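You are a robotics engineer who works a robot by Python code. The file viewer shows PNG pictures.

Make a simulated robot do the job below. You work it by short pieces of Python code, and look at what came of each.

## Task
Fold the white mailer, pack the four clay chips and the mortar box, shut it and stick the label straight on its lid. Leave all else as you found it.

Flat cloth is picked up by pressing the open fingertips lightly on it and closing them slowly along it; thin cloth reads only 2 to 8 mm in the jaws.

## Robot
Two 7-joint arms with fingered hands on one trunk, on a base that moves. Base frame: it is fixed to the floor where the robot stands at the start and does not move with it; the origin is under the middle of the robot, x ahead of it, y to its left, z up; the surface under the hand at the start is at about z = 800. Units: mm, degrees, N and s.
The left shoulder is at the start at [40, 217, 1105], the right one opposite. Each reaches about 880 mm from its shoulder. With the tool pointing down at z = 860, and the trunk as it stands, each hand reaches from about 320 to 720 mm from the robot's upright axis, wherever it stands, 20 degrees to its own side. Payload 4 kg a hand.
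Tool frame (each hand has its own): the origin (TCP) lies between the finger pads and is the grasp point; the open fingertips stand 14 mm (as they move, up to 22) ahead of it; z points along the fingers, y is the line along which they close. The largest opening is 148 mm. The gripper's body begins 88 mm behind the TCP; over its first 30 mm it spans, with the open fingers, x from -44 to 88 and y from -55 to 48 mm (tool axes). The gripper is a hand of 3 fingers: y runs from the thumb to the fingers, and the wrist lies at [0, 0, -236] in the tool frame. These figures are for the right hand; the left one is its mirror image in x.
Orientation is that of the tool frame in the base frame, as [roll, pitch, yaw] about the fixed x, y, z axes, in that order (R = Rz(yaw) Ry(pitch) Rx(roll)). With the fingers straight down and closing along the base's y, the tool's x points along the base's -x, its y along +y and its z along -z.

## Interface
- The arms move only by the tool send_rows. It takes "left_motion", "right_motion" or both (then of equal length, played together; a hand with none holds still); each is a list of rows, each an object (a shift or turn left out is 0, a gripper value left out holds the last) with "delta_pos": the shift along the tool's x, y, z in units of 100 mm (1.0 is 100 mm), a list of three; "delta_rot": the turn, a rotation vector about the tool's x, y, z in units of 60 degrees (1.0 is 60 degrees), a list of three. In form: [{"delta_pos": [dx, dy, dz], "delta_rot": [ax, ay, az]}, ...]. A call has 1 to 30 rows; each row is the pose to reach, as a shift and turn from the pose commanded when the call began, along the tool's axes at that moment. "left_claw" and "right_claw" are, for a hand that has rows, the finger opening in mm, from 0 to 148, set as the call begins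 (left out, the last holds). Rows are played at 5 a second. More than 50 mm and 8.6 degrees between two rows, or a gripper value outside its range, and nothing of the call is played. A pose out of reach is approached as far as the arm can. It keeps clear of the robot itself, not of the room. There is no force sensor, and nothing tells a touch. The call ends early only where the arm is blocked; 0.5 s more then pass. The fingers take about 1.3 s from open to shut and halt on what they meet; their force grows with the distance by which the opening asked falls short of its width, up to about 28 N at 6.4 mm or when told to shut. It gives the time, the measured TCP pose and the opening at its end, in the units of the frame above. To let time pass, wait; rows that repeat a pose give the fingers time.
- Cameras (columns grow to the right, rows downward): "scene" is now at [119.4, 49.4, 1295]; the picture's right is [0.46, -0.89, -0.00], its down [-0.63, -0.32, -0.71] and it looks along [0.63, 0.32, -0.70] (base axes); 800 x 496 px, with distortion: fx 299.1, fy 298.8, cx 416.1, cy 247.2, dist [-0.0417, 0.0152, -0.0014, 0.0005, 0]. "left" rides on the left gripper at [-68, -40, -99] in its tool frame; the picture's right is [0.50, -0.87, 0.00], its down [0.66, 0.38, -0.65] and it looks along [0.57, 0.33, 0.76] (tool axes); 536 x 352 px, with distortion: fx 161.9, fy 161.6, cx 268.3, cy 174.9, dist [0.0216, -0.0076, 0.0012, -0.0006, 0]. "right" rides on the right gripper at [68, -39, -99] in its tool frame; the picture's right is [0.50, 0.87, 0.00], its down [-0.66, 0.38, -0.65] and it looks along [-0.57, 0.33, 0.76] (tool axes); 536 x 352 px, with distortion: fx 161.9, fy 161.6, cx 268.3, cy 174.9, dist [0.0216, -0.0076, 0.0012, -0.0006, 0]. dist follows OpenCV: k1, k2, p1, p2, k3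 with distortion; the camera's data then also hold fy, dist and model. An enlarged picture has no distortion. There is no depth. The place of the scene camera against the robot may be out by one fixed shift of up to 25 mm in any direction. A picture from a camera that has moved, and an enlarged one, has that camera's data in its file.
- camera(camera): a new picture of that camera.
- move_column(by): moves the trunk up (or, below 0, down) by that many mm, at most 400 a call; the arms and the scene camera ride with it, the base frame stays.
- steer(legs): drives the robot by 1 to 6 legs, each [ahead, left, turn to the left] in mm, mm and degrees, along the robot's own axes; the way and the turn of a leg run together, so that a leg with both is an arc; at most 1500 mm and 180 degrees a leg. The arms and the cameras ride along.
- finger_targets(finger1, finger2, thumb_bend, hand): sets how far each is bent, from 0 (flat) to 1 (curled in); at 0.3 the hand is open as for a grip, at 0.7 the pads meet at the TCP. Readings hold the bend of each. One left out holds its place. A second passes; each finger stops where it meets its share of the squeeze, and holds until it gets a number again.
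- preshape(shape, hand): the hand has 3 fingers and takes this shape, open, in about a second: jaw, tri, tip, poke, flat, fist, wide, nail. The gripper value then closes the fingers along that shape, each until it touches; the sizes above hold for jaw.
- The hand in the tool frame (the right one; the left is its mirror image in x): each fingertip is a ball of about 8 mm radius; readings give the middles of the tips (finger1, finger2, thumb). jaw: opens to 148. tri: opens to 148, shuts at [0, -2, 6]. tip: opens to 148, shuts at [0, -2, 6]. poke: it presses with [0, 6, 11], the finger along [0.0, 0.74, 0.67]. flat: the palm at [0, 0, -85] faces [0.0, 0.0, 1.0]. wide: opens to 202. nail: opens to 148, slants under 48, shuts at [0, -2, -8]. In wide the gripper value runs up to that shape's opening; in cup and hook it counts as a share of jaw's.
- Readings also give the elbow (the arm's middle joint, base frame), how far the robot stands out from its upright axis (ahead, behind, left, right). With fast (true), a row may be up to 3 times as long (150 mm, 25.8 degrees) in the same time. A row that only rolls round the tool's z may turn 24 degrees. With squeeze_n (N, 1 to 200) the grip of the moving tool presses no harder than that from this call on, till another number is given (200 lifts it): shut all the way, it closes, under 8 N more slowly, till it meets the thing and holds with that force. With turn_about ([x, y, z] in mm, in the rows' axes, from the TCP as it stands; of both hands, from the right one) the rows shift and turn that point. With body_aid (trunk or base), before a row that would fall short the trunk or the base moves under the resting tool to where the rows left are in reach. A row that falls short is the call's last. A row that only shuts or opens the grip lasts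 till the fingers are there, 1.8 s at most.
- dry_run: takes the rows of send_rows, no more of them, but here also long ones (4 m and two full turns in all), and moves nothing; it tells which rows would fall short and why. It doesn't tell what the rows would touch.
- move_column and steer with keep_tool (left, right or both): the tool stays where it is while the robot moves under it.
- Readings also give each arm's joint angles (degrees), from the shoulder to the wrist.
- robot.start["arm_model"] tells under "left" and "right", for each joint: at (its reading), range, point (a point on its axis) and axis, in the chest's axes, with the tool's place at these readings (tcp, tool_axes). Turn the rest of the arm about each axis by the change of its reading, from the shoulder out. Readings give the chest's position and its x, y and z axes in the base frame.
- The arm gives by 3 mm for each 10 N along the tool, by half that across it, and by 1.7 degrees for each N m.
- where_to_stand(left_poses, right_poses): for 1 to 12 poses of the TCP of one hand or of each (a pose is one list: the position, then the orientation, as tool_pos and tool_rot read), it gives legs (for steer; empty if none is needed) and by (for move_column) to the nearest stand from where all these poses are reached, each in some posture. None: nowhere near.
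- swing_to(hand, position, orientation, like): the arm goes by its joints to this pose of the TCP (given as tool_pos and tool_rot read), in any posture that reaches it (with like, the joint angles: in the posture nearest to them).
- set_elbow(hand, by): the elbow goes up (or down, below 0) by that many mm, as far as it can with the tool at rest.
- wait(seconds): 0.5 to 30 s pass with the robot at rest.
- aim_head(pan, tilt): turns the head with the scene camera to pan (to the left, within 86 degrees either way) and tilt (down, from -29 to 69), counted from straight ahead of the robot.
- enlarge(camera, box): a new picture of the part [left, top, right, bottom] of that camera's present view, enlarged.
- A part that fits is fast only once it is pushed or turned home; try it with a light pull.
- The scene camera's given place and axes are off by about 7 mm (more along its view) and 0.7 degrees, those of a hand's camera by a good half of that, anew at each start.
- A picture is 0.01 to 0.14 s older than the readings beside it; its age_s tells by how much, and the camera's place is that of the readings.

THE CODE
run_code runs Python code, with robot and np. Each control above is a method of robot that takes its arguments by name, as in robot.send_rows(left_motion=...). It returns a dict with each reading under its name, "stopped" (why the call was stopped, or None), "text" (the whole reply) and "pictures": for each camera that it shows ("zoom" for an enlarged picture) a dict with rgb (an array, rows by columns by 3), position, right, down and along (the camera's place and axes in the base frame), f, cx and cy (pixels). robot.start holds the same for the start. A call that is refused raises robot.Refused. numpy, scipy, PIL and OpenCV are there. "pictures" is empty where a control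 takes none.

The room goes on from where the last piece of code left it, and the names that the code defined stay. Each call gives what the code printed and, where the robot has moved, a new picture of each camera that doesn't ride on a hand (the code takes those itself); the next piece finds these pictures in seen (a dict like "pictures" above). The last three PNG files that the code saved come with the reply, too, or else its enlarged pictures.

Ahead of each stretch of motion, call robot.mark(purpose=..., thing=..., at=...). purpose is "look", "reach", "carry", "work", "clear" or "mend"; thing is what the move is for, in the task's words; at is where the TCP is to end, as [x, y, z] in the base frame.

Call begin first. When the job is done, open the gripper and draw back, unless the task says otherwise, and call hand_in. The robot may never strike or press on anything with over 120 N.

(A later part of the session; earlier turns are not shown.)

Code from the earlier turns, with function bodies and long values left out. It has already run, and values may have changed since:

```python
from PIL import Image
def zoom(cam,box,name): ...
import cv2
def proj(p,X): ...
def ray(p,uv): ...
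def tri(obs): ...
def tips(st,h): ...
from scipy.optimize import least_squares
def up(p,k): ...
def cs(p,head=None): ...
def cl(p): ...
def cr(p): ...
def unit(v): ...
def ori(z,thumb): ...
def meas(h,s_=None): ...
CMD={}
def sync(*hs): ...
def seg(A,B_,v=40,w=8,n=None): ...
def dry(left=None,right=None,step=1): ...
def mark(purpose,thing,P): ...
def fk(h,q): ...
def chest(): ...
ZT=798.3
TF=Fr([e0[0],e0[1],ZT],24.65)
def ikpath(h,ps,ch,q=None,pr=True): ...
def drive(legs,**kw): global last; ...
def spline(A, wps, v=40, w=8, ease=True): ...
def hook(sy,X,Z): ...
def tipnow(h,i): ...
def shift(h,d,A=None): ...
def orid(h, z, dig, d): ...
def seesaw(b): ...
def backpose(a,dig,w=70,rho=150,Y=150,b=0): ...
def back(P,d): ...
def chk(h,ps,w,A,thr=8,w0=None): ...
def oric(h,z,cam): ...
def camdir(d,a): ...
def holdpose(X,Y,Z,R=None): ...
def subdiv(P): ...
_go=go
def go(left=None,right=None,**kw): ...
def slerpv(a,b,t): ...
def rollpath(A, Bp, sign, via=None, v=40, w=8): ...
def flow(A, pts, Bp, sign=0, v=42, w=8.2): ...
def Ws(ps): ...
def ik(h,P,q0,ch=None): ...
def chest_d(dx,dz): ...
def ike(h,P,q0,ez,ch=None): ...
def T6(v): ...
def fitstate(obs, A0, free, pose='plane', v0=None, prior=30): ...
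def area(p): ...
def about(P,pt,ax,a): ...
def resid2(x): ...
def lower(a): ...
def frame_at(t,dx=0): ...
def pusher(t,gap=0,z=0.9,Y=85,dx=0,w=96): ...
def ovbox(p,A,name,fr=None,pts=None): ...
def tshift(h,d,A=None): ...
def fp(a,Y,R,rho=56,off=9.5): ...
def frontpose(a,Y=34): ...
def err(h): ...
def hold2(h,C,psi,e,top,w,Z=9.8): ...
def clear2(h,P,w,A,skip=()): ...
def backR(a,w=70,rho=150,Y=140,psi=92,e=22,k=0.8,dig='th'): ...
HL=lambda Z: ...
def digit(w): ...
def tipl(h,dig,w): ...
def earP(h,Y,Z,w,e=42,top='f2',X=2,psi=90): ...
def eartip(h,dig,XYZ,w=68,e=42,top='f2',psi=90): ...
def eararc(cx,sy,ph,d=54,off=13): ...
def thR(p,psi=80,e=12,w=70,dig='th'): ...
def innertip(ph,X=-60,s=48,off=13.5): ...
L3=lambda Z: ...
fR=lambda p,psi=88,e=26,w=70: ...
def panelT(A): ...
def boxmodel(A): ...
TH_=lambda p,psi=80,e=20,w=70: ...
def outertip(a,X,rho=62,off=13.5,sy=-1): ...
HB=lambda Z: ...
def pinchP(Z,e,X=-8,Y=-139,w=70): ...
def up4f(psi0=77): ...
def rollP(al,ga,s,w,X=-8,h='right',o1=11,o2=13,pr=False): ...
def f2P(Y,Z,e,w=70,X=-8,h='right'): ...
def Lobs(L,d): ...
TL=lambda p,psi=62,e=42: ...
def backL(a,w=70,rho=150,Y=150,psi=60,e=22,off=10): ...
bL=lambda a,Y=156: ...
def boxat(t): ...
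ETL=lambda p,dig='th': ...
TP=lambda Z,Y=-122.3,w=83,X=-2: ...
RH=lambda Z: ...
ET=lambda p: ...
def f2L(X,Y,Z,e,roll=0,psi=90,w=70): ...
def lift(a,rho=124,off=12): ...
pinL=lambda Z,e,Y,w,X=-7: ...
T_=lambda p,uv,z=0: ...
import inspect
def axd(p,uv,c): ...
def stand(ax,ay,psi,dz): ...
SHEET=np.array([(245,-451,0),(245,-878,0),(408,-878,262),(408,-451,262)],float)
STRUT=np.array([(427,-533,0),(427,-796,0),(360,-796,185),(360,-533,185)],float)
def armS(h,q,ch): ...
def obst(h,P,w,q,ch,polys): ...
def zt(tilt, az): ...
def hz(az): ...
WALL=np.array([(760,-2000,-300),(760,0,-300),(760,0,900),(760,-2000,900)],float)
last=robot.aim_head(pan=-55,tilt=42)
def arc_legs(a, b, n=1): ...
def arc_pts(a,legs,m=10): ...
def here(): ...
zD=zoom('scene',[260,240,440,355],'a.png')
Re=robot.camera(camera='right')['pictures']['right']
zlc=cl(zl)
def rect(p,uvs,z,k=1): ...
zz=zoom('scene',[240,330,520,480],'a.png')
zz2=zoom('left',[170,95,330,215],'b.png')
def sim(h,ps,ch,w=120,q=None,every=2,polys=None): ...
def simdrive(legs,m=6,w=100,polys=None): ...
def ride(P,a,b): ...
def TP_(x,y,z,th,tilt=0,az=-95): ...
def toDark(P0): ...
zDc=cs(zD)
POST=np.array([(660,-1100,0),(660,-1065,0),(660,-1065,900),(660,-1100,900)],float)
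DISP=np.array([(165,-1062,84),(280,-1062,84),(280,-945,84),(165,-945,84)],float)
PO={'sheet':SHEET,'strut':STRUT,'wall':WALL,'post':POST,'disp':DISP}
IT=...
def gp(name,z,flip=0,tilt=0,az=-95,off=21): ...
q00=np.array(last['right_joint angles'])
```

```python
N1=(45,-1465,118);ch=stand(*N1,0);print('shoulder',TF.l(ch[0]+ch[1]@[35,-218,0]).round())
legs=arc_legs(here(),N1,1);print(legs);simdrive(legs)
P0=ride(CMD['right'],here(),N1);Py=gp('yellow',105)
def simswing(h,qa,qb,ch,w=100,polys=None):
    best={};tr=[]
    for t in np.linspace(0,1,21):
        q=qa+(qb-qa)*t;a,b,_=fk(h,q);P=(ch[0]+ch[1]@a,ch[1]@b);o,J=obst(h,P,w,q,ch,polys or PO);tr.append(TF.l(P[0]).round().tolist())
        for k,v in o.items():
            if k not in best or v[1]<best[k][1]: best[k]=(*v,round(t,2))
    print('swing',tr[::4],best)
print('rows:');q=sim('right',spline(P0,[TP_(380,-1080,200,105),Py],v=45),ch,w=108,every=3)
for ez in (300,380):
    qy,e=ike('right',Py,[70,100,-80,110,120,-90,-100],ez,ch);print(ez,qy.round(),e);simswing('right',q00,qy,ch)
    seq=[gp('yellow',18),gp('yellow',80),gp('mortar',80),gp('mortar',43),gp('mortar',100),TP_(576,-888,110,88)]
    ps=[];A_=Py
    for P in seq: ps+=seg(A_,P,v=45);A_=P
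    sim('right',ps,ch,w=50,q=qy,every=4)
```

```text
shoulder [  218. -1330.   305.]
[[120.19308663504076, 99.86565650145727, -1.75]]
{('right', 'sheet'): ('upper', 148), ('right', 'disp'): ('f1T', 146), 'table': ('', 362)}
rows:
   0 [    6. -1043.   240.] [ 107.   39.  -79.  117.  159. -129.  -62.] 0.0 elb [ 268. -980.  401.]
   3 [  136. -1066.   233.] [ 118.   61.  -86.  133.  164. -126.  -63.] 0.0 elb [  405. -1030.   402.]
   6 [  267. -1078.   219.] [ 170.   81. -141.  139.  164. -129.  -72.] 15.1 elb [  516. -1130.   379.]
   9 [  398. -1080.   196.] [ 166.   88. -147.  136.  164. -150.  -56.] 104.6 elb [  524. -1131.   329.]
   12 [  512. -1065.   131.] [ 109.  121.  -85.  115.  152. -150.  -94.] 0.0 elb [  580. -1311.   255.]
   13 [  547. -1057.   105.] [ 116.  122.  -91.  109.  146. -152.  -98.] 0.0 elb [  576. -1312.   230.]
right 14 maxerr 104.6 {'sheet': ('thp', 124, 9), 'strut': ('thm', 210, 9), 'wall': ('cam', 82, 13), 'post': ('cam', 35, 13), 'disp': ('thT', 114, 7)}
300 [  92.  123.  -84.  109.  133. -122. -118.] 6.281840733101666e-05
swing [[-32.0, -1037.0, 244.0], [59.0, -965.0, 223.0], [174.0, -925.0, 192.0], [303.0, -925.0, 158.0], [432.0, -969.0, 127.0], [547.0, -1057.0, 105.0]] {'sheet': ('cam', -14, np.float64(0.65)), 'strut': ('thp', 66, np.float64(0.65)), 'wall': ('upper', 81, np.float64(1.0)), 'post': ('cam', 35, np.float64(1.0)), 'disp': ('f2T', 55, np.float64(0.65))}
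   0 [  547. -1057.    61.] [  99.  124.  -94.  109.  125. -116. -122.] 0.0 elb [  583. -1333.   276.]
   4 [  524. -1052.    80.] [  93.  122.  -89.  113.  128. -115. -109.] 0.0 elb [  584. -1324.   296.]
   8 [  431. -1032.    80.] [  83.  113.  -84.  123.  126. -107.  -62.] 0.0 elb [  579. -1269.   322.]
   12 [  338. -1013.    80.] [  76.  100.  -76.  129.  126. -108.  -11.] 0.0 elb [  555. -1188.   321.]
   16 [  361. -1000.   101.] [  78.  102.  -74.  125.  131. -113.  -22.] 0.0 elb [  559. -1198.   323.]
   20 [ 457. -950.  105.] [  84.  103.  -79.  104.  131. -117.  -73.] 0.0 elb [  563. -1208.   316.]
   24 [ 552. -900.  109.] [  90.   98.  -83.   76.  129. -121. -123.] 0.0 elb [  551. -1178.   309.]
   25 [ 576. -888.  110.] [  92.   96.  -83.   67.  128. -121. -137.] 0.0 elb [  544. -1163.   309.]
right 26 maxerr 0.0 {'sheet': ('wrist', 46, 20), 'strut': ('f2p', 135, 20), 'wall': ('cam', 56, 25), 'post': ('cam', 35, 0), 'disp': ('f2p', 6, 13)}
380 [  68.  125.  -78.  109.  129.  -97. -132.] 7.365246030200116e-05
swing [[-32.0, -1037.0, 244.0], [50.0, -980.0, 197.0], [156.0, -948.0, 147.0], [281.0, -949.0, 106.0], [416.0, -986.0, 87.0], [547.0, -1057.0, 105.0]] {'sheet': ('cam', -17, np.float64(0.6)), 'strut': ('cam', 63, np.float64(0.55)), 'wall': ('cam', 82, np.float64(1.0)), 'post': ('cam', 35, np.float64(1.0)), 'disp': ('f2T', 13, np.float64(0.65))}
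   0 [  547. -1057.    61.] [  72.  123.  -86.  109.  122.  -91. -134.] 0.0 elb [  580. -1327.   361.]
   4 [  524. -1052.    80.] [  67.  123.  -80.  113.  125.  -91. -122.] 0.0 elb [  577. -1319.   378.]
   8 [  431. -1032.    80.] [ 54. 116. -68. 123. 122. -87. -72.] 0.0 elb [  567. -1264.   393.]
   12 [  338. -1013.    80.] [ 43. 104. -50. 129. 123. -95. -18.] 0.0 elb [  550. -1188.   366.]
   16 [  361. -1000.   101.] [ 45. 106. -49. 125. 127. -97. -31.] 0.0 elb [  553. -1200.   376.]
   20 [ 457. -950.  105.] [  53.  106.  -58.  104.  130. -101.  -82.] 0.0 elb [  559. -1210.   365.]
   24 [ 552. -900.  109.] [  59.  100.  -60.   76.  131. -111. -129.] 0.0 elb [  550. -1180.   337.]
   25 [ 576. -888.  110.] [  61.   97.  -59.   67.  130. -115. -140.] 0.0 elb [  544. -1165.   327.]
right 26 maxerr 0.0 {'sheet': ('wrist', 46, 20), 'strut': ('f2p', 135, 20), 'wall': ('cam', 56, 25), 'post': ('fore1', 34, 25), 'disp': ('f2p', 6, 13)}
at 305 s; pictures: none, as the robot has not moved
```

```python
def toY(P0,z=135): return spline(P0,[TP_(70,-1010,z+10,125),TP_(230,-985,z,112),TP_(400,-1005,z-15,98),Py],v=45)
p=toY(P0);q=sim('right',p,ch,w=108,every=1)
seq=[gp('yellow',18),gp('yellow',80),gp('mortar',80),gp('mortar',43),gp('mortar',100),TP_(576,-888,110,88)]
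ps=[];A_=Py
for P in seq: ps+=seg(A_,P,v=45);A_=P
sim('right',ps,ch,w=50,q=q,every=4)
```

```text
0 [  -13. -1027.   206.] [ 101.   37.  -78.  115.  153. -129.  -64.] 0.0 elb [ 252. -971.  370.]
   1 [   16. -1021.   174.] [  96.   43.  -77.  119.  149. -129.  -65.] 0.0 elb [ 283. -971.  343.]
   2 [   50. -1014.   151.] [  92.   49.  -76.  123.  146. -128.  -66.] 0.0 elb [ 320. -978.  322.]
   3 [   91. -1006.   143.] [  90.   56.  -75.  126.  145. -128.  -68.] 0.0 elb [ 363. -994.  314.]
   4 [ 133. -997.  140.] [  89.   63.  -74.  127.  145. -128.  -71.] 0.0 elb [  404. -1015.   311.]
   5 [ 175. -989.  138.] [  88.   70.  -73.  127.  145. -129.  -75.] 0.0 elb [  442. -1040.   309.]
   6 [ 217. -985.  136.] [  86.   77.  -72.  127.  144. -128.  -79.] 0.0 elb [  476. -1070.   308.]
   7 [ 260. -986.  133.] [  85.   85.  -72.  126.  143. -127.  -84.] 0.0 elb [  506. -1104.   310.]
   8 [ 302. -988.  129.] [  85.   91.  -73.  125.  141. -125.  -90.] 0.0 elb [  531. -1140.   312.]
   9 [ 345. -993.  125.] [  85.   98.  -74.  124.  139. -123.  -96.] 0.0 elb [  550. -1177.   315.]
   10 [  386. -1001.   121.] [  86.  104.  -77.  122.  137. -121. -101.] 0.0 elb [  565. -1212.   315.]
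   11 [  427. -1013.   117.] [  88.  110.  -79.  120.  136. -121. -106.] 0.0 elb [  574. -1247.   314.]
   12 [  468. -1026.   113.] [  90.  115.  -81.  117.  135. -121. -110.] 0.0 elb [  580. -1279.   310.]
   13 [  508. -1040.   109.] [  91.  119.  -83.  113.  134. -121. -114.] 0.0 elb [  583. -1307.   305.]
   14 [  547. -1057.   105.] [  93.  123.  -84.  109.  133. -122. -118.] 0.0 elb [  584. -1331.   299.]
right 15 maxerr 0.0 {'sheet': ('cam', 34, 8), 'strut': ('cam', 119, 8), 'wall': ('upper', 81, 14), 'post': ('cam', 35, 14), 'disp': ('f2T', 30, 8)}
   0 [  547. -1057.    61.] [  99.  124.  -94.  109.  125. -117. -121.] 0.0 elb [  583. -1333.   274.]
   4 [  524. -1052.    80.] [  94.  122.  -89.  113.  128. -116. -109.] 0.0 elb [  584. -1324.   294.]
   8 [  431. -1032.    80.] [  83.  113.  -84.  123.  126. -108.  -62.] 0.0 elb [  579. -1269.   321.]
   12 [  338. -1013.    80.] [  76.  100.  -76.  129.  126. -108.  -11.] 0.0 elb [  555. -1188.   320.]
   16 [  361. -1000.   101.] [  78.  102.  -74.  125.  132. -113.  -22.] 0.0 elb [  559. -1198.   323.]
   20 [ 457. -950.  105.] [  85.  103.  -80.  104.  131. -117.  -73.] 0.0 elb [  563. -1208.   315.]
   24 [ 552. -900.  109.] [  91.   98.  -83.   76.  129. -121. -123.] 0.0 elb [  551. -1178.   308.]
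   25 [ 576. -888.  110.] [  92.   96.  -83.   67.  128. -121. -137.] 0.0 elb [  544. -1163.   308.]
right 26 maxerr 0.0 {'sheet': ('wrist', 46, 20), 'strut': ('f2p', 135, 20), 'wall': ('cam', 56, 25), 'post': ('cam', 35, 0), 'disp': ('f2p', 6, 13)}
at 305 s; pictures: none, as the robot has not moved
```

```python
mark('reach','yellow clay chip',Py)
drive(legs);sync()
p=spline(CMD['right'],[TP_(70,-1020,150,125),TP_(230,-1008,142,112),TP_(400,-1020,126,98),Py],v=45)
sim('right',p,chest(),w=108,every=0);r=dry(right=p)
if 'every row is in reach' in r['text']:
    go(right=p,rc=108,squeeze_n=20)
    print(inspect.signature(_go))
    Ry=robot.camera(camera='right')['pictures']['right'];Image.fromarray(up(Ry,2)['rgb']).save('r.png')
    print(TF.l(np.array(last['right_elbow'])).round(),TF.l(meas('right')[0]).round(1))
```

```text
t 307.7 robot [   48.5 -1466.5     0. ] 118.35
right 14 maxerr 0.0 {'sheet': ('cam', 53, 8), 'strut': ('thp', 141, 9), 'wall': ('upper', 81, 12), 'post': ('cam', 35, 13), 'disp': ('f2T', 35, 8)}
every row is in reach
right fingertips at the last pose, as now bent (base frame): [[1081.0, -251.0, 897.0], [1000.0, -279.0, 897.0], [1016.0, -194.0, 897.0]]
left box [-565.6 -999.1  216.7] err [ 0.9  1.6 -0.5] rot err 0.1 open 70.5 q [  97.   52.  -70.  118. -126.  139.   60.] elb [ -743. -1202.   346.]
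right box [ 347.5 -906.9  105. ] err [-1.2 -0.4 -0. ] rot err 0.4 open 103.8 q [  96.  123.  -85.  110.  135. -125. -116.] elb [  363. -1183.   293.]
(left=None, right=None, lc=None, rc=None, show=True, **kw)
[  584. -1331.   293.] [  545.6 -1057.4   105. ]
at 312 s; pictures: scene, r.png
```

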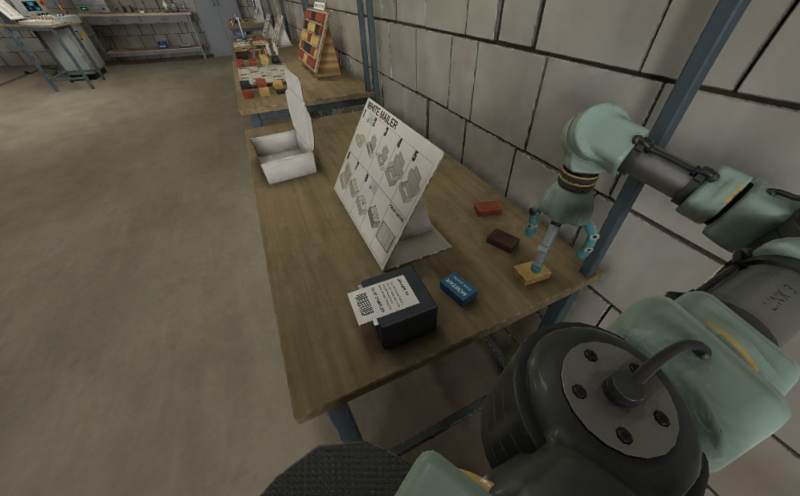

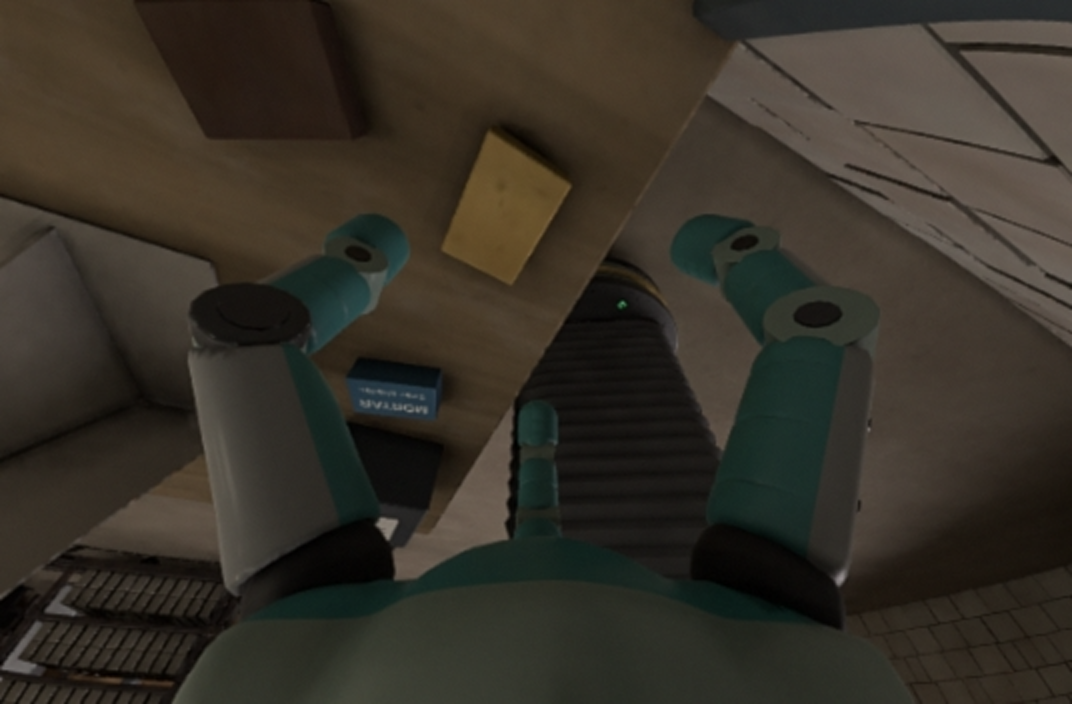

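```python
Sy=seen['scene']
za=zoom('right',[205,50,305,150],'a.png');zb_=zoom('right',[160,165,240,220],'b.png');zc=zoom('scene',[425,185,585,315],'c.png')
print(za['rgb'].shape,zb_['rgb'].shape,zc['rgb'].shape)
```

```text
(351, 536, 3) (351, 536, 3) (499, 800, 3)
at 312 s; pictures: a.png, b.png, c.png
```

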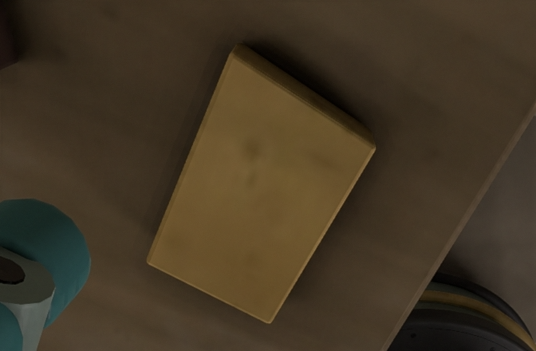

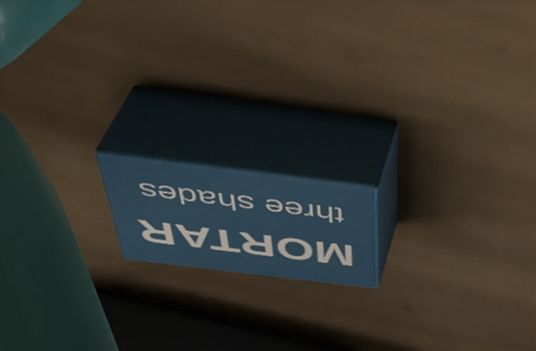

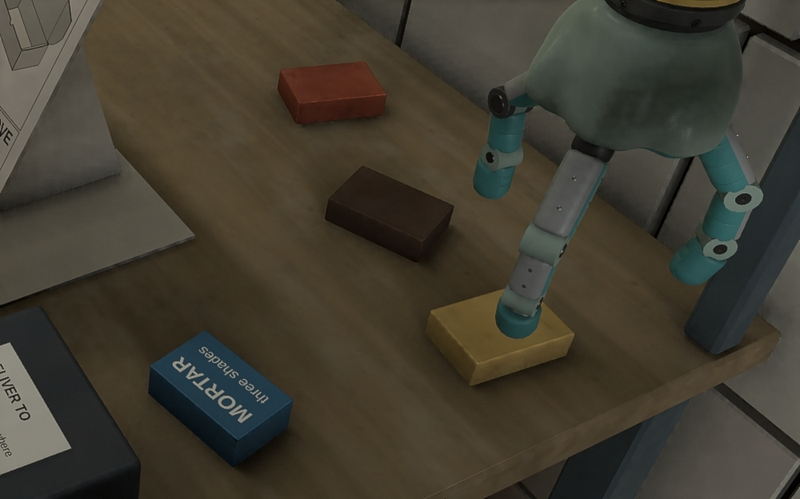

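```python
zac,zbc_,Ryc=cr(za),cr(zb_),cr(Ry)
def cub(c,ang,L,W,H,sx,sy,top): return TF.w(np.r_[np.array(c)+sx*L/2*hz(ang)[:2]+sy*W/2*hz(ang+90)[:2],H*top])
# yellow: long axis ang~-7; +x = wall end, +y = far side
ob=[('y',zac,(232,53),1,1,1),('y',zac,(375,148),1,-1,1),('y',zac,(270,324),-1,-1,1),('y',zac,(147,262),-1,1,1),('y',zac,(239,43),1,1,0),
    ('y',zc,(429,312),-1,1,1),('y',zc,(476,363),-1,-1,1),('y',zc,(575,333),1,-1,1),('y',zc,(472,385),-1,-1,0),('y',zc,(426,335),-1,1,0),('y',zc,(568,354),1,-1,0),
    # mortar: long axis ang~103; +x = far end, +y = dispenser side
    ('m',zbc_,(96,151),1,-1,1),('m',zbc_,(377,187),-1,-1,1),('m',zbc_,(379,288),-1,1,1),('m',zbc_,(125,259),1,1,1),('m',zbc_,(135,85),1,-1,0),('m',zbc_,(398,121),-1,-1,0),('m',zbc_,(397,222),-1,1,0),
    ('m',zc,(150,366),1,1,1),('m',zc,(205,330),1,-1,1),('m',zc,(293,399),-1,-1,1),('m',zc,(238,438),-1,1,1),('m',zc,(149,393),1,1,0),('m',zc,(236,467),-1,1,0),('m',zc,(290,428),-1,-1,0),
    ('b',zc,(329,199),1,1,1),('b',zc,(363,166),1,-1,1),('b',zc,(454,205),-1,-1,1),('b',zc,(423,240),-1,1,1),('b',zc,(325,219),1,1,0),('b',zc,(418,261),-1,1,0),
    ('b',Ryc,(205/2,138/2),1*-1,1,1),('b',Ryc,(368/2,133/2),-1,1,0),
    ('r',zc,(279,69),-1,1,1),('r',zc,(365,62),1,1,1),('r',zc,(387,95),1,-1,1),('r',zc,(299,103),-1,-1,1),('r',zc,(297,124),-1,-1,0),('r',zc,(384,114),1,-1,0)]
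ob=[o for o in ob if not(o[0]=='b' and o[1] is Ryc)]+[('b',Ryc,(205/2,138/2),1,1,1),('b',Ryc,(352/2,139/2),-1,1,1)]
def fitobj(x):
    L,W,H,Lm,Wm,Hm=x[12:18];o=[]
    for n,p,uv,sx,sy,tp in ob:
        i='ymbr'.index(n)*3;X=cub(x[i:i+2],x[i+2],*((Lm,Wm,Hm) if n=='m' else (L,W,H)),sx,sy,tp)
        if p is zc: p=dict(p);p['position']=np.array(p['position'])+TF.R@x[18:21]
        o.append((proj(p,X)[0]-uv)/p['f']*np.linalg.norm(X-p['position']))
    return np.concatenate(o)
s=least_squares(fitobj,[549,-1036,-7,358,-1008,103,560,-918,114,611,-785,-16,68,46,18,67,43,25,0,0,0],loss='soft_l1')
print(s.x.round(1));print(np.linalg.norm(s.fun.reshape(-1,2),axis=1).round(1))
print('tips in scene',[(proj({**zc,'position':np.array(zc['position'])+TF.R@s.x[18:21]},t)[0]).round() for t in tips(last,'right')])
```

```text
[  550.2 -1033.2    -5.7   369.3 -1001.    103.1   563.4  -912.9   113.9   615.3  -779.6   -17.2    69.6    46.6    18.6    69.6    44.3    24.4    10.7
    12.8    14.4]
[0.3 0.7 0.3 0.6 0.2 1.5 1.8 0.2 1.1 2.2 1.6 0.4 0.3 0.4 0.3 0.4 0.4 0.3 0.8 0.4 1.2 1.9 0.3 0.6 0.8 1.3 1.6 0.2 0.5 0.9 0.6 1.2 0.7 0.3 0.7 0.7 1.2 1.4 0.3]
tips in scene [array([687., 263.]), array([520., 315.]), array([495., 183.])]
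at 312 s; pictures: none, as the robot has not moved
```

```python
IT.update(yellow=((550.2,-1033.2),84.3),mortar=((369.3,-1001),13.1),brown=((563.4,-912.9),23.9),red=((615.3,-779.6),72.8))
bend=lambda r:float(0.3+(82.3-r)/185.5)
def fing(h,rf,rt,rf2=None):
    global last
    last=robot.finger_targets(finger1=min(1,bend(rf)),finger2=min(1,bend(rf if rf2 is None else rf2)),thumb_bend=bend(rt),hand=h)
    print('t',last['t'],'tips',last[h+'_fingertips'],'bend',last[h+'_bend'],last['stopped'])
G=gp('yellow',18.5)
p=spline(CMD['right'],[gp('yellow',60),gp('yellow',32)],v=35)+[gp('yellow',23),G]
mark('reach','yellow clay chip',G);go(right=p)
fing('right',10,52)
Rg=robot.camera(camera='right')['pictures']['right'];Image.fromarray(up(Rg,2)['rgb']).save('r.png');print(TF.l(meas('right')[0]).round(1),TF.l(G[0]).round(1))
```

```text
left box [-565.5 -999.2  216.7] err [ 1.   1.5 -0.5] rot err 0.1 open 70.5 q [  98.   52.  -70.  118. -126.  139.   60.] elb [ -743. -1202.   346.]
right box [ 348.7 -903.3   17.6] err [-1.5  0.6 -0.9] rot err 0.2 open 103.8 q [ 109.  125. -104.  109.  119. -116. -123.] elb [  358. -1185.   239.]
t 314.5 tips [[38.6, 21.7, 11.4], [-37.1, 21.4, 11.2], [0.0, -52.8, 5.8]] bend [0.5, 0.5, 0.46] None
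[  545.1 -1055.     21.6] [  548.1 -1054.1    18.5]
at 315 s; pictures: scene, r.png
```

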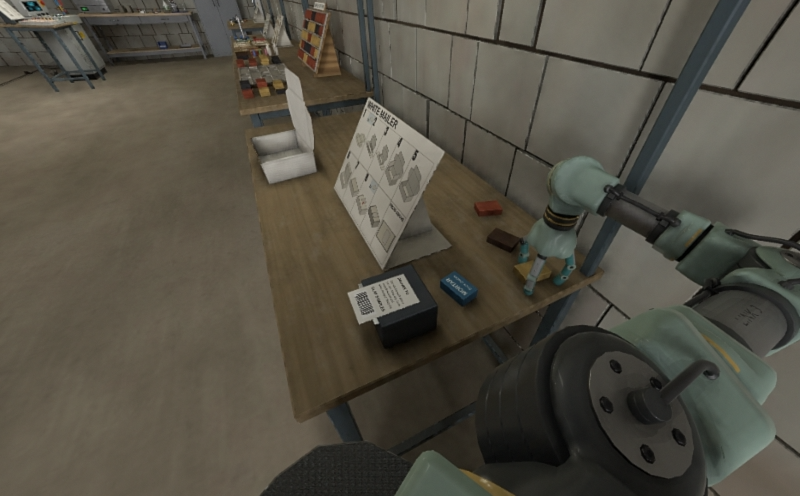

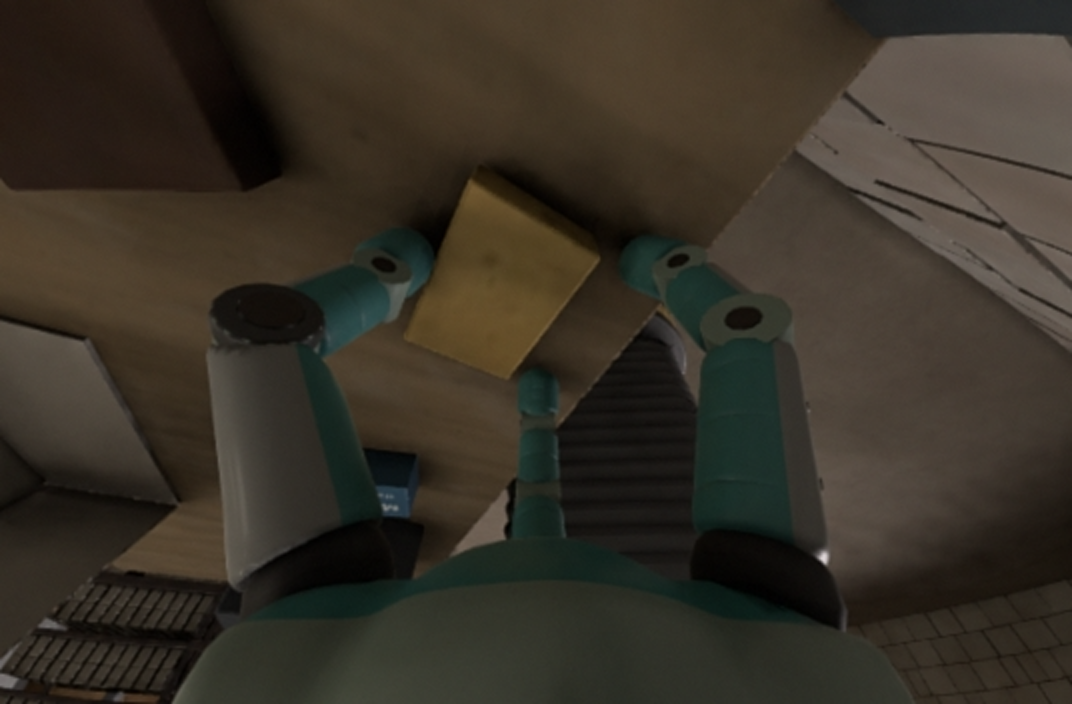

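```python
fing('right',27,52);print(TF.l(meas('right')[0]).round(1))
```

```text
t 315.5 tips [[33.7, 18.0, 8.7], [-32.2, 17.8, 8.7], [0.0, -52.8, 5.8]] bend [0.53, 0.53, 0.46] None
[  546.6 -1054.3    20.6]
at 315 s; pictures: scene
```

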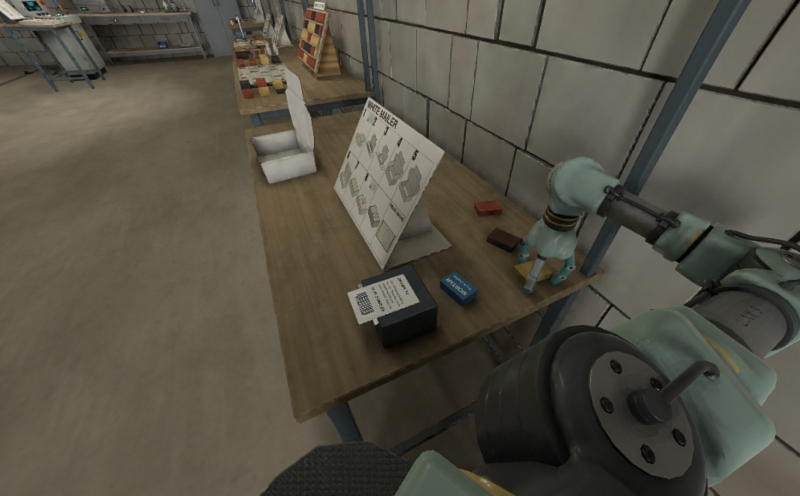

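```python
print([TF.l(t).round(1) for t in tips(last,'right')])
G=gp('yellow',21.8);go(right=[G],show=False);print([TF.l(t).round(1) for t in tips(last,'right')],last['right_fingertips'])
fing('right',15,52);print(TF.l(meas('right')[0]).round(1),[TF.l(t).round(1) for t in tips(last,'right')])
Rg=robot.camera(camera='right')['pictures']['right'];Image.fromarray(up(Rg,2)['rgb']).save('r.png')
```

```text
[array([  578.4, -1075.5,    11.9]), array([  512.8, -1068.9,    11.9]), array([  551.7, -1001.8,    14.8])]
[array([  580. , -1074.7,    13.3]), array([  511. , -1068.7,    13.6]), array([  552.6, -1001.6,    17. ])] [[34.4, 17.2, 9.4], [-34.8, 18.1, 9.1], [0.0, -52.8, 5.8]]
t 317.5 tips [[10.4, 6.7, 4.7], [-9.3, 5.3, 4.6], [-0.4, -54.5, 4.9]] bend [0.68, 0.69, 0.45] None
[  547.5 -1054.4    22.3] [array([  557.1, -1062.1,    17.6]), array([  537.7, -1058.7,    17.7]), array([  552.4, -1000.1,    17.5])]
at 317 s; pictures: scene, r.png
```

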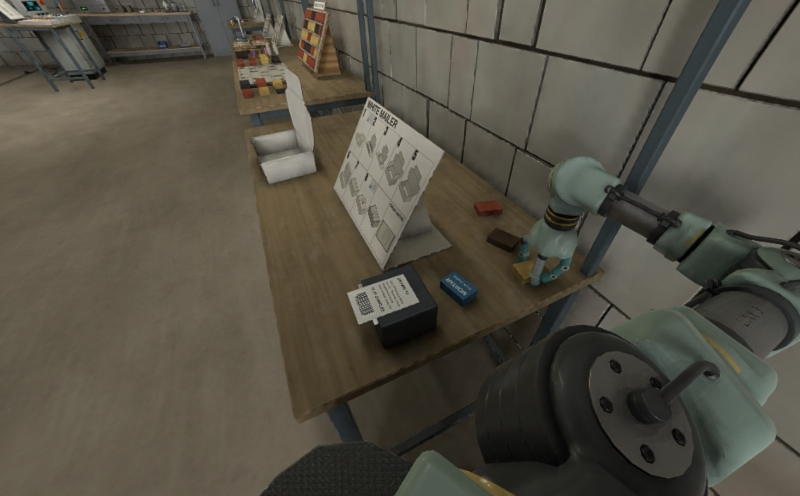

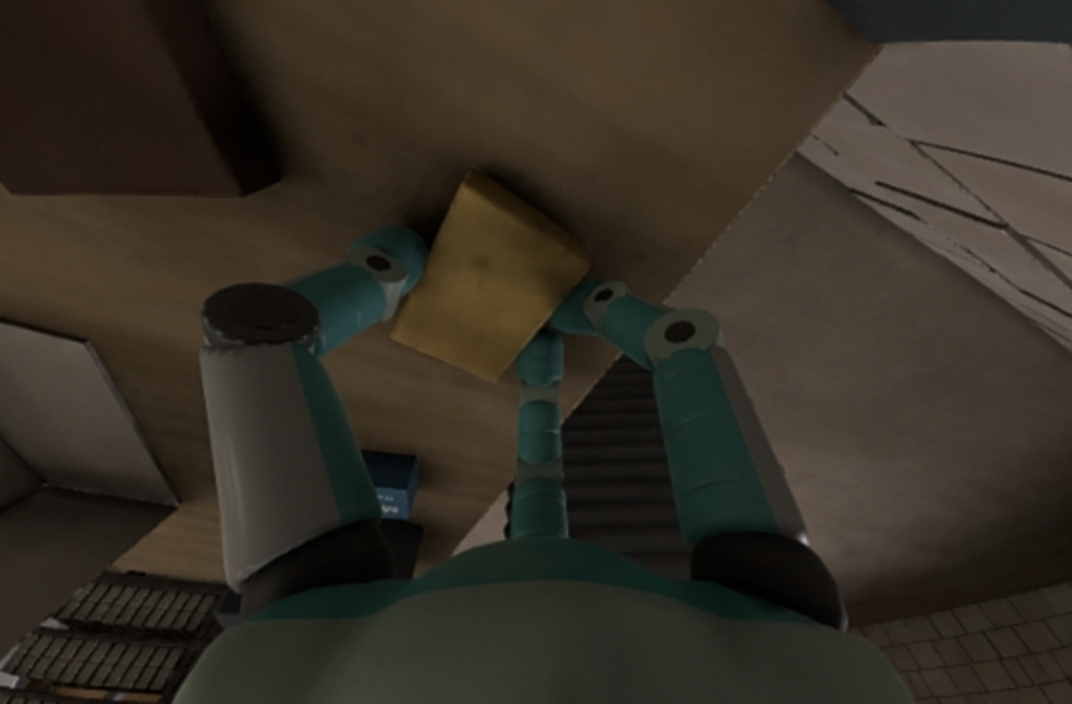

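```python
Q=rect(cr(Rg),[(474,172),(590,265),(495,381),(390,339)],19,2)
M_=TF.L(meas('right'));offY=M_[1].T@(np.r_[Q.mean(0),19]-M_[0]);print('chip top centre in tool',offY.round(1))
def holdpose(name,z,off,th=None,tilt=0,az=-95):
    c,t=IT[name];R=ori(zt(tilt,az),hz(t if th is None else th));d=R@np.array([off[0],off[1],0]);return TF.W((np.array([c[0]-d[0],c[1]-d[1],z]),R))
offY[1]=-24.2
Pm=holdpose('mortar',68,offY)
p=[gp('yellow',30),gp('yellow',48)];p+=spline(p[-1],[TP_(500,-1045,78,70),TP_(380,-1018,78,22),Pm],v=40)
sim('right',p,chest(),w=60,every=0);r=dry(right=p)
mark('carry','yellow clay chip',Pm);go(right=p)
Rg=robot.camera(camera='right')['pictures']['right'];Image.fromarray(up(Rg,2)['rgb']).save('r.png');print(last['right_fingertips'])
zc2=zoom('scene',[400,230,528,320],'c.png')
```

```text
c [  550.2 -1031.4] len 46.2 70.9 dir -99.9 171.1
chip top centre in tool [  0.5 -23.1   3.3]
right 11 maxerr 0.0 {'sheet': ('f2p', 72, 10), 'strut': ('palm', 165, 10), 'wall': ('upper', 78, 2), 'post': ('cam', 37, 0), 'disp': ('f2m', 19, 10)}
every row is in reach
right fingertips at the last pose, as now bent (base frame): [[829.0, -291.0, 861.0], [818.0, -276.0, 861.0], [871.0, -246.0, 861.0]]
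left box [-566.3 -999.9  215.5] err [ 0.2  0.8 -1.7] rot err 0.1 open 70.5 q [  97.   52.  -69.  119. -126.  139.   60.] elb [ -744. -1206.   351.]
right box [ 151.9 -840.6   67.7] err [-0.5 -1.3 -0.3] rot err 0.2 open 46.6 q [  78.  101.  -80.  128.  124. -105.  -14.] elb [  348. -1042.   322.]
[[13.2, 8.0, 5.0], [-11.7, 7.4, 5.7], [0.0, -52.4, 6.5]]
at 320 s; pictures: scene, r.png, c.png
```

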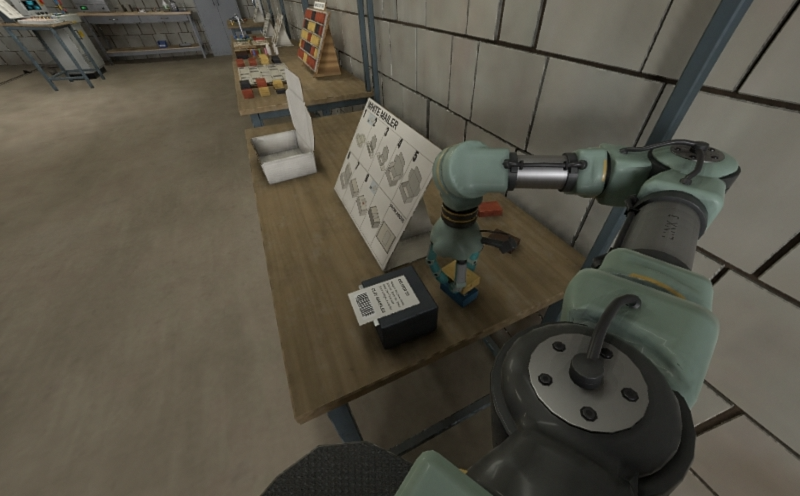

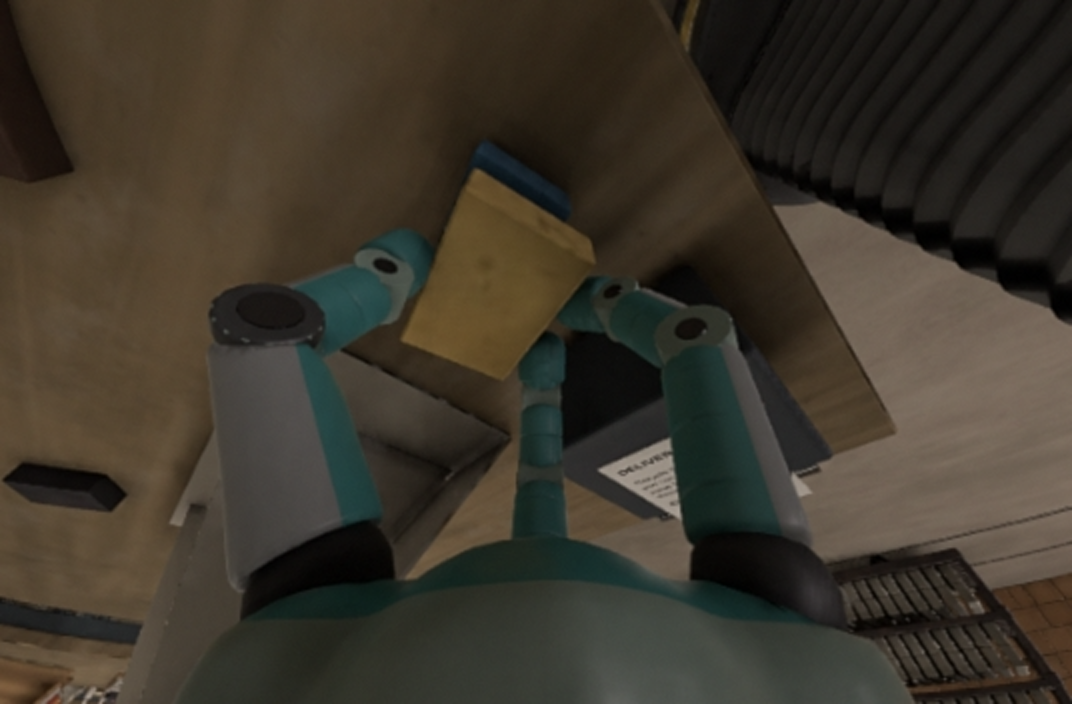

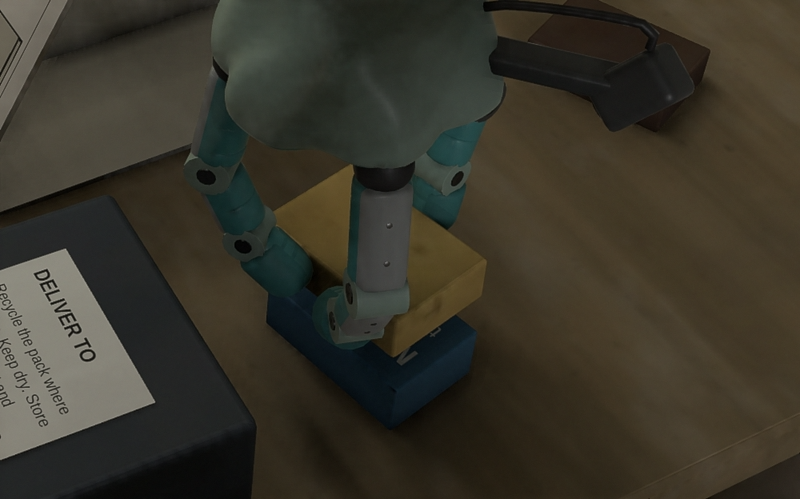

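```python
Rgc=cr(Rg);M_=TF.L(meas('right'))
Q=rect(Rgc,[(470,182),(594,260),(502,379),(402,340)],M_[0][2]-3.3,2)
print('mortar near end',T_(Rgc,(478/2,146/2),24.4),T_(Rgc,(569/2,206/2),24.4),'model',[TF.l(cub(IT['mortar'][0],103.1,69.6,44.3,24.4,-1,sy,1)).round() for sy in (-1,1)])
zk=zoom('right',[0,220,75,270],'a.png');zq=zoom('right',[215,55,315,135],'b.png')
```

```text
c [  366.3 -1004. ] len 45.7 68.8 dir -167.6 102.3
mortar near end [  400. -1033.    24.] [  359. -1042.    24.] model [array([  399., -1030.,    24.]), array([  356., -1040.,    24.])]
at 320 s; pictures: a.png, b.png
```

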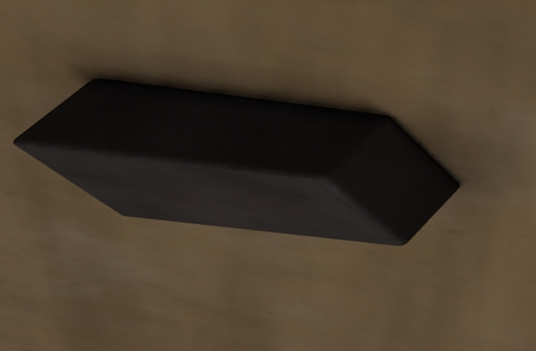

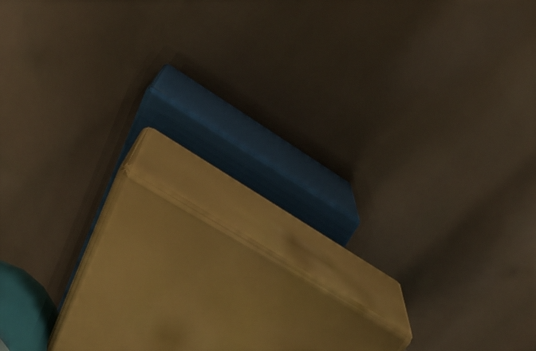

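```python
rect(cr(zk),[(13,143),(327,178),(403,246),(124,215)],18.6);print([T_(cr(zk),uv,0)[:2].tolist() for uv in [(97,78),(388,116),(460,185)]])
C_=CMD['right'];d=TF.R@[4.5,0.7,0]
Pd=(np.r_[(C_[0]+d)[:2],ZT+46],C_[1])
mark('carry','yellow clay chip',Pd);go(right=[(Pd[0]+[0,0,9],Pd[1]),(Pd[0]+[0,0,2],Pd[1]),Pd],show=False)
mark('clear','yellow clay chip',Pd);fing('right',35,61)
IT['mortar']=((371,-1003),13.1)
Fs=(412,-1382,155)
Pe=TP_(548,-612,115,115,3);Ps=ride(Pe,Fs,here());print(TF.l(Ps[0]).round())
C_=CMD['right']
p=spline(C_,[(C_[0]+[0,0,45],C_[1]),TP_(450,-985,110,35),Ps],v=42)
q=sim('right',p,chest(),w=100,every=0);dry(right=p)
legs=arc_legs(here(),Fs,1)
for x in arc_pts(here(),legs,8):
    ch=stand(*x,0);a,b,_=fk('right',q);P=(ch[0]+ch[1]@a,ch[1]@b);oo,J=obst('right',P,100,q,ch,PO);print(x.round(),TF.l(P[0]).round(),'elb',J[3].round(),{k:v for k,v in oo.items() if v[1]<80})
```

```text
c [ 519.5 -504. ] len 70.1 47.6 dir -154.1 114.4
[[560.0, -513.0], [498.0, -542.0], [478.0, -500.0]]
t 322.4 tips [[30.2, 17.2, 5.5], [-30.2, 17.9, 6.0], [0.2, -61.9, 6.0]] bend [0.56, 0.55, 0.43] None
[ 617. -930.  115.]
right 10 maxerr 0.0 {'sheet': ('f2m', 68, 0), 'strut': ('f2p', 149, 3), 'wall': ('cam', 13, 9), 'post': ('fore1', 13, 9), 'disp': ('f2d', 19, 0)}
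every row is in reach
right fingertips at the last pose, as now bent (base frame): [[1077.0, -107.0, 907.0], [1018.0, -121.0, 905.0], [1030.0, -36.0, 909.0]]
[   48. -1467.   118.] [ 615. -930.  118.] elb [  566. -1210.   293.] {'wall': ('cam', 14), 'post': ('fore1', 14)}
[   96. -1469.   123.] [ 618. -889.  118.] elb [  591. -1172.   293.] {'wall': ('cam', 14), 'post': ('fore1', -9)}
[  143. -1468.   128.] [ 618. -848.  118.] elb [  613. -1132.   293.] {'wall': ('cam', 17), 'post': ('fore1', -21)}
[  190. -1462.   132.] [ 614. -807.  118.] elb [  632. -1090.   293.] {'wall': ('cam', 24), 'post': ('upper', -35)}
[  237. -1454.   137.] [ 607. -766.  118.] elb [  648. -1047.   293.] {'wall': ('upper', 17), 'post': ('upper', -41)}
[  283. -1441.   141.] [ 596. -726.  118.] elb [  660. -1003.   293.] {'wall': ('upper', 5), 'post': ('upper', -16)}
[  327. -1425.   146.] [ 583. -687.  118.] elb [ 668. -958.  293.] {'wall': ('upper', -3), 'post': ('upper', 5)}
[  371. -1405.   150.] [ 566. -650.  118.] elb [ 673. -913.  293.] {'wall': ('upper', -8), 'post': ('upper', 24)}
[  412. -1382.   155.] [ 547. -613.  118.] elb [ 674. -867.  293.] {'wall': ('upper', -9), 'post': ('upper', 38)}
at 322 s; pictures: scene
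```

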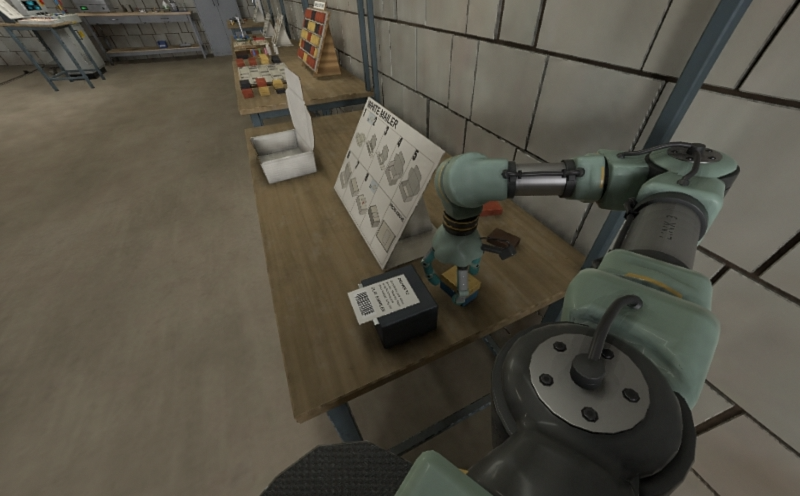

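```python
IT['dark']=((520,-507),115)
def ridecheck(q,a,legs,m=6,pr=False,w=90):
    best=(999,);tb=999
    for x in arc_pts(a,legs,m):
        ch=stand(*x,0);A_,b,_=fk('right',q);P=(ch[0]+ch[1]@A_,ch[1]@b);oo,J=obst('right',P,w,q,ch,PO)
        k=min(oo,key=lambda k:oo[k][1]);best=min(best,(oo[k][1],k,oo[k][0]));tb=min(tb,-1103-x[1])
        if pr: print(x.round(),TF.l(P[0]).round(),'elb',J[3].round(),{k:v for k,v in oo.items() if v[1]<80})
    return best,round(tb)
res=[]
for Pe_ in [(528,-560),(520,-550),(535,-575)]:
    Pe=TP_(*Pe_,105,115,3);Ps=ride(Pe,Fs,here())
    C_=CMD['right'];p=spline(C_,[(C_[0]+[0,0,45],C_[1]),TP_(450,-985,110,35),Ps],v=42);q=ikpath('right',p,chest(),pr=False)
    for mid in [(100,-1395,128),(120,-1390,132),(150,-1390,135),(180,-1390,138),(150,-1400,138),(220,-1392,142)]:
        legs=arc_legs(here(),mid)+arc_legs(mid,Fs);res.append((ridecheck(q,here(),legs,4),Pe_,mid,TF.l(Ps[0]).round()[:2].tolist(),q.round().tolist()))
for r_ in sorted(res,reverse=True)[:8]: print(r_)
```

```text
(((3, 'wall', 'cam'), 279), (535, -575), (220, -1392, 142), [629.0, -893.0], [101.0, 97.0, -89.0, 61.0, 122.0, -119.0, -137.0])
(((3, 'wall', 'cam'), 279), (535, -575), (180, -1390, 138), [629.0, -893.0], [101.0, 97.0, -89.0, 61.0, 122.0, -119.0, -137.0])
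(((3, 'wall', 'cam'), 279), (535, -575), (150, -1390, 135), [629.0, -893.0], [101.0, 97.0, -89.0, 61.0, 122.0, -119.0, -137.0])
(((3, 'wall', 'cam'), 279), (535, -575), (150, -1400, 138), [629.0, -893.0], [101.0, 97.0, -89.0, 61.0, 122.0, -119.0, -137.0])
(((3, 'wall', 'cam'), 279), (535, -575), (120, -1390, 132), [629.0, -893.0], [101.0, 97.0, -89.0, 61.0, 122.0, -119.0, -137.0])
(((3, 'wall', 'cam'), 279), (535, -575), (100, -1395, 128), [629.0, -893.0], [101.0, 97.0, -89.0, 61.0, 122.0, -119.0, -137.0])
(((0, 'wall', 'cam'), 279), (528, -560), (220, -1392, 142), [632.0, -876.0], [99.0, 94.0, -89.0, 55.0, 121.0, -118.0, -140.0])
(((0, 'wall', 'cam'), 279), (528, -560), (180, -1390, 138), [632.0, -876.0], [99.0, 94.0, -89.0, 55.0, 121.0, -118.0, -140.0])
at 322 s; pictures: none, as the robot has not moved
```

```python
res=[]
for Fs_ in [(412,-1382,155),(415,-1382,152)]:
  for Pe_,th in [((512,-560),140),((520,-565),150),((520,-565),130)]:
    Pe=TP_(*Pe_,105,th,3);Ps=ride(Pe,Fs_,here())
    C_=CMD['right'];p=spline(C_,[(C_[0]+[0,0,45],C_[1]),TP_(450,-985,110,45),Ps],v=42);q=ikpath('right',p,chest(),pr=False)
    for mid in [(110,-1392,130),(170,-1390,137),(230,-1392,142)]:
        legs=arc_legs(here(),mid)+arc_legs(mid,Fs_);res.append((ridecheck(q,here(),legs,4),Fs_,Pe_,th,mid,TF.l(Ps[0]).round()[:2].tolist(),q.round().tolist()))
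for r_ in sorted(res,reverse=True)[:10]: print(r_)
```

```text
(((51, 'wall', 'upper'), 279), (415, -1382, 152), (512, -560), 140, (110, -1392, 130), [585.0, -836.0], [98.0, 88.0, -90.0, 54.0, 122.0, -116.0, -164.0])
(((42, 'wall', 'upper'), 279), (415, -1382, 152), (520, -565), 150, (110, -1392, 130), [589.0, -845.0], [45.0, 89.0, -35.0, 56.0, 121.0, -118.0, -172.0])
(((41, 'wall', 'upper'), 279), (415, -1382, 152), (520, -565), 130, (110, -1392, 130), [589.0, -845.0], [98.0, 89.0, -89.0, 56.0, 122.0, -116.0, -153.0])
(((30, 'post', 'fore1'), 279), (412, -1382, 155), (512, -560), 140, (230, -1392, 142), [619.0, -867.0], [102.0, 92.0, -92.0, 55.0, 122.0, -118.0, -164.0])
(((30, 'post', 'fore1'), 279), (412, -1382, 155), (512, -560), 140, (170, -1390, 137), [619.0, -867.0], [102.0, 92.0, -92.0, 55.0, 122.0, -118.0, -164.0])
(((30, 'post', 'fore1'), 279), (412, -1382, 155), (512, -560), 140, (110, -1392, 130), [619.0, -867.0], [102.0, 92.0, -92.0, 55.0, 122.0, -118.0, -164.0])
(((29, 'sheet', 'wrist'), 279), (415, -1382, 152), (520, -565), 150, (170, -1390, 137), [589.0, -845.0], [45.0, 89.0, -35.0, 56.0, 121.0, -118.0, -172.0])
(((29, 'sheet', 'wrist'), 279), (415, -1382, 152), (520, -565), 130, (170, -1390, 137), [589.0, -845.0], [98.0, 89.0, -89.0, 56.0, 122.0, -116.0, -153.0])
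(((26, 'post', 'fore1'), 279), (412, -1382, 155), (520, -565), 150, (230, -1392, 142), [623.0, -876.0], [115.0, 94.0, -102.0, 57.0, 121.0, -120.0, -172.0])
(((26, 'post', 'fore1'), 279), (412, -1382, 155), (520, -565), 150, (170, -1390, 137), [623.0, -876.0], [115.0, 94.0, -102.0, 57.0, 121.0, -120.0, -172.0])
at 322 s; pictures: none, as the robot has not moved
```

```python
def line2(p,uv): 
    o=TF.l(np.array(p['position'],float));v=TF.R.T@ray(p,np.array(uv,float))[0];return o[:2],unit(v[:2])
def isect(a,b):
    t=np.linalg.solve(np.c_[a[1],-b[1]],b[0]-a[0]);return (a[0]+t[0]*a[1]).round()
z2c=cl(zz2)
for nm,zs in (('raw',zz),('corr',cs(zz,145.4-0))):
    print(nm,'outer-front',isect(line2(zs,(40,282)),line2(z2c,(303,250))),'outer-back',isect(line2(zs,(90,252)),line2(z2c,(284,250))),isect(line2(zs,(115,235)),line2(z2c,(284,250))))
zr=zoom('scene',[300,330,520,470],'a.png');zrs={**zr,'position':np.array(zr['position'])+TF.R@s.x[18:21]}
im=np.ascontiguousarray(np.clip((zr['rgb']/255.)**.6*255,0,255).astype(np.uint8))
for Y,col in ((-1085,(255,0,0)),(-1100,(0,255,0))):
    for X in (20,55):
        for u in proj(zrs,TF.w([[X,Y,z] for z in range(-790,-30,40)])): cv2.circle(im,(int(u[0]),int(u[1])),2,col,-1)
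Image.fromarray(im).save('a.png')
print('post base',T_({**zc,'position':np.array(zc['position'])+TF.R@s.x[18:21]},(712,355)),T_({**zc,'position':np.array(zc['position'])+TF.R@s.x[18:21]},(686,331)),T_(Ryc,(735/2,42/2)),T_(Ryc,(695/2,12/2)))
```

```text
raw outer-front [   28. -1095.] outer-back [   64. -1097.] [   78. -1088.]
corr outer-front [   35. -1090.] outer-back [   70. -1093.] [   83. -1083.]
post base [  662. -1101.     0.] [  664. -1079.     0.] [  662. -1104.     0.] [  662. -1080.     0.]
at 322 s; pictures: a.png
```

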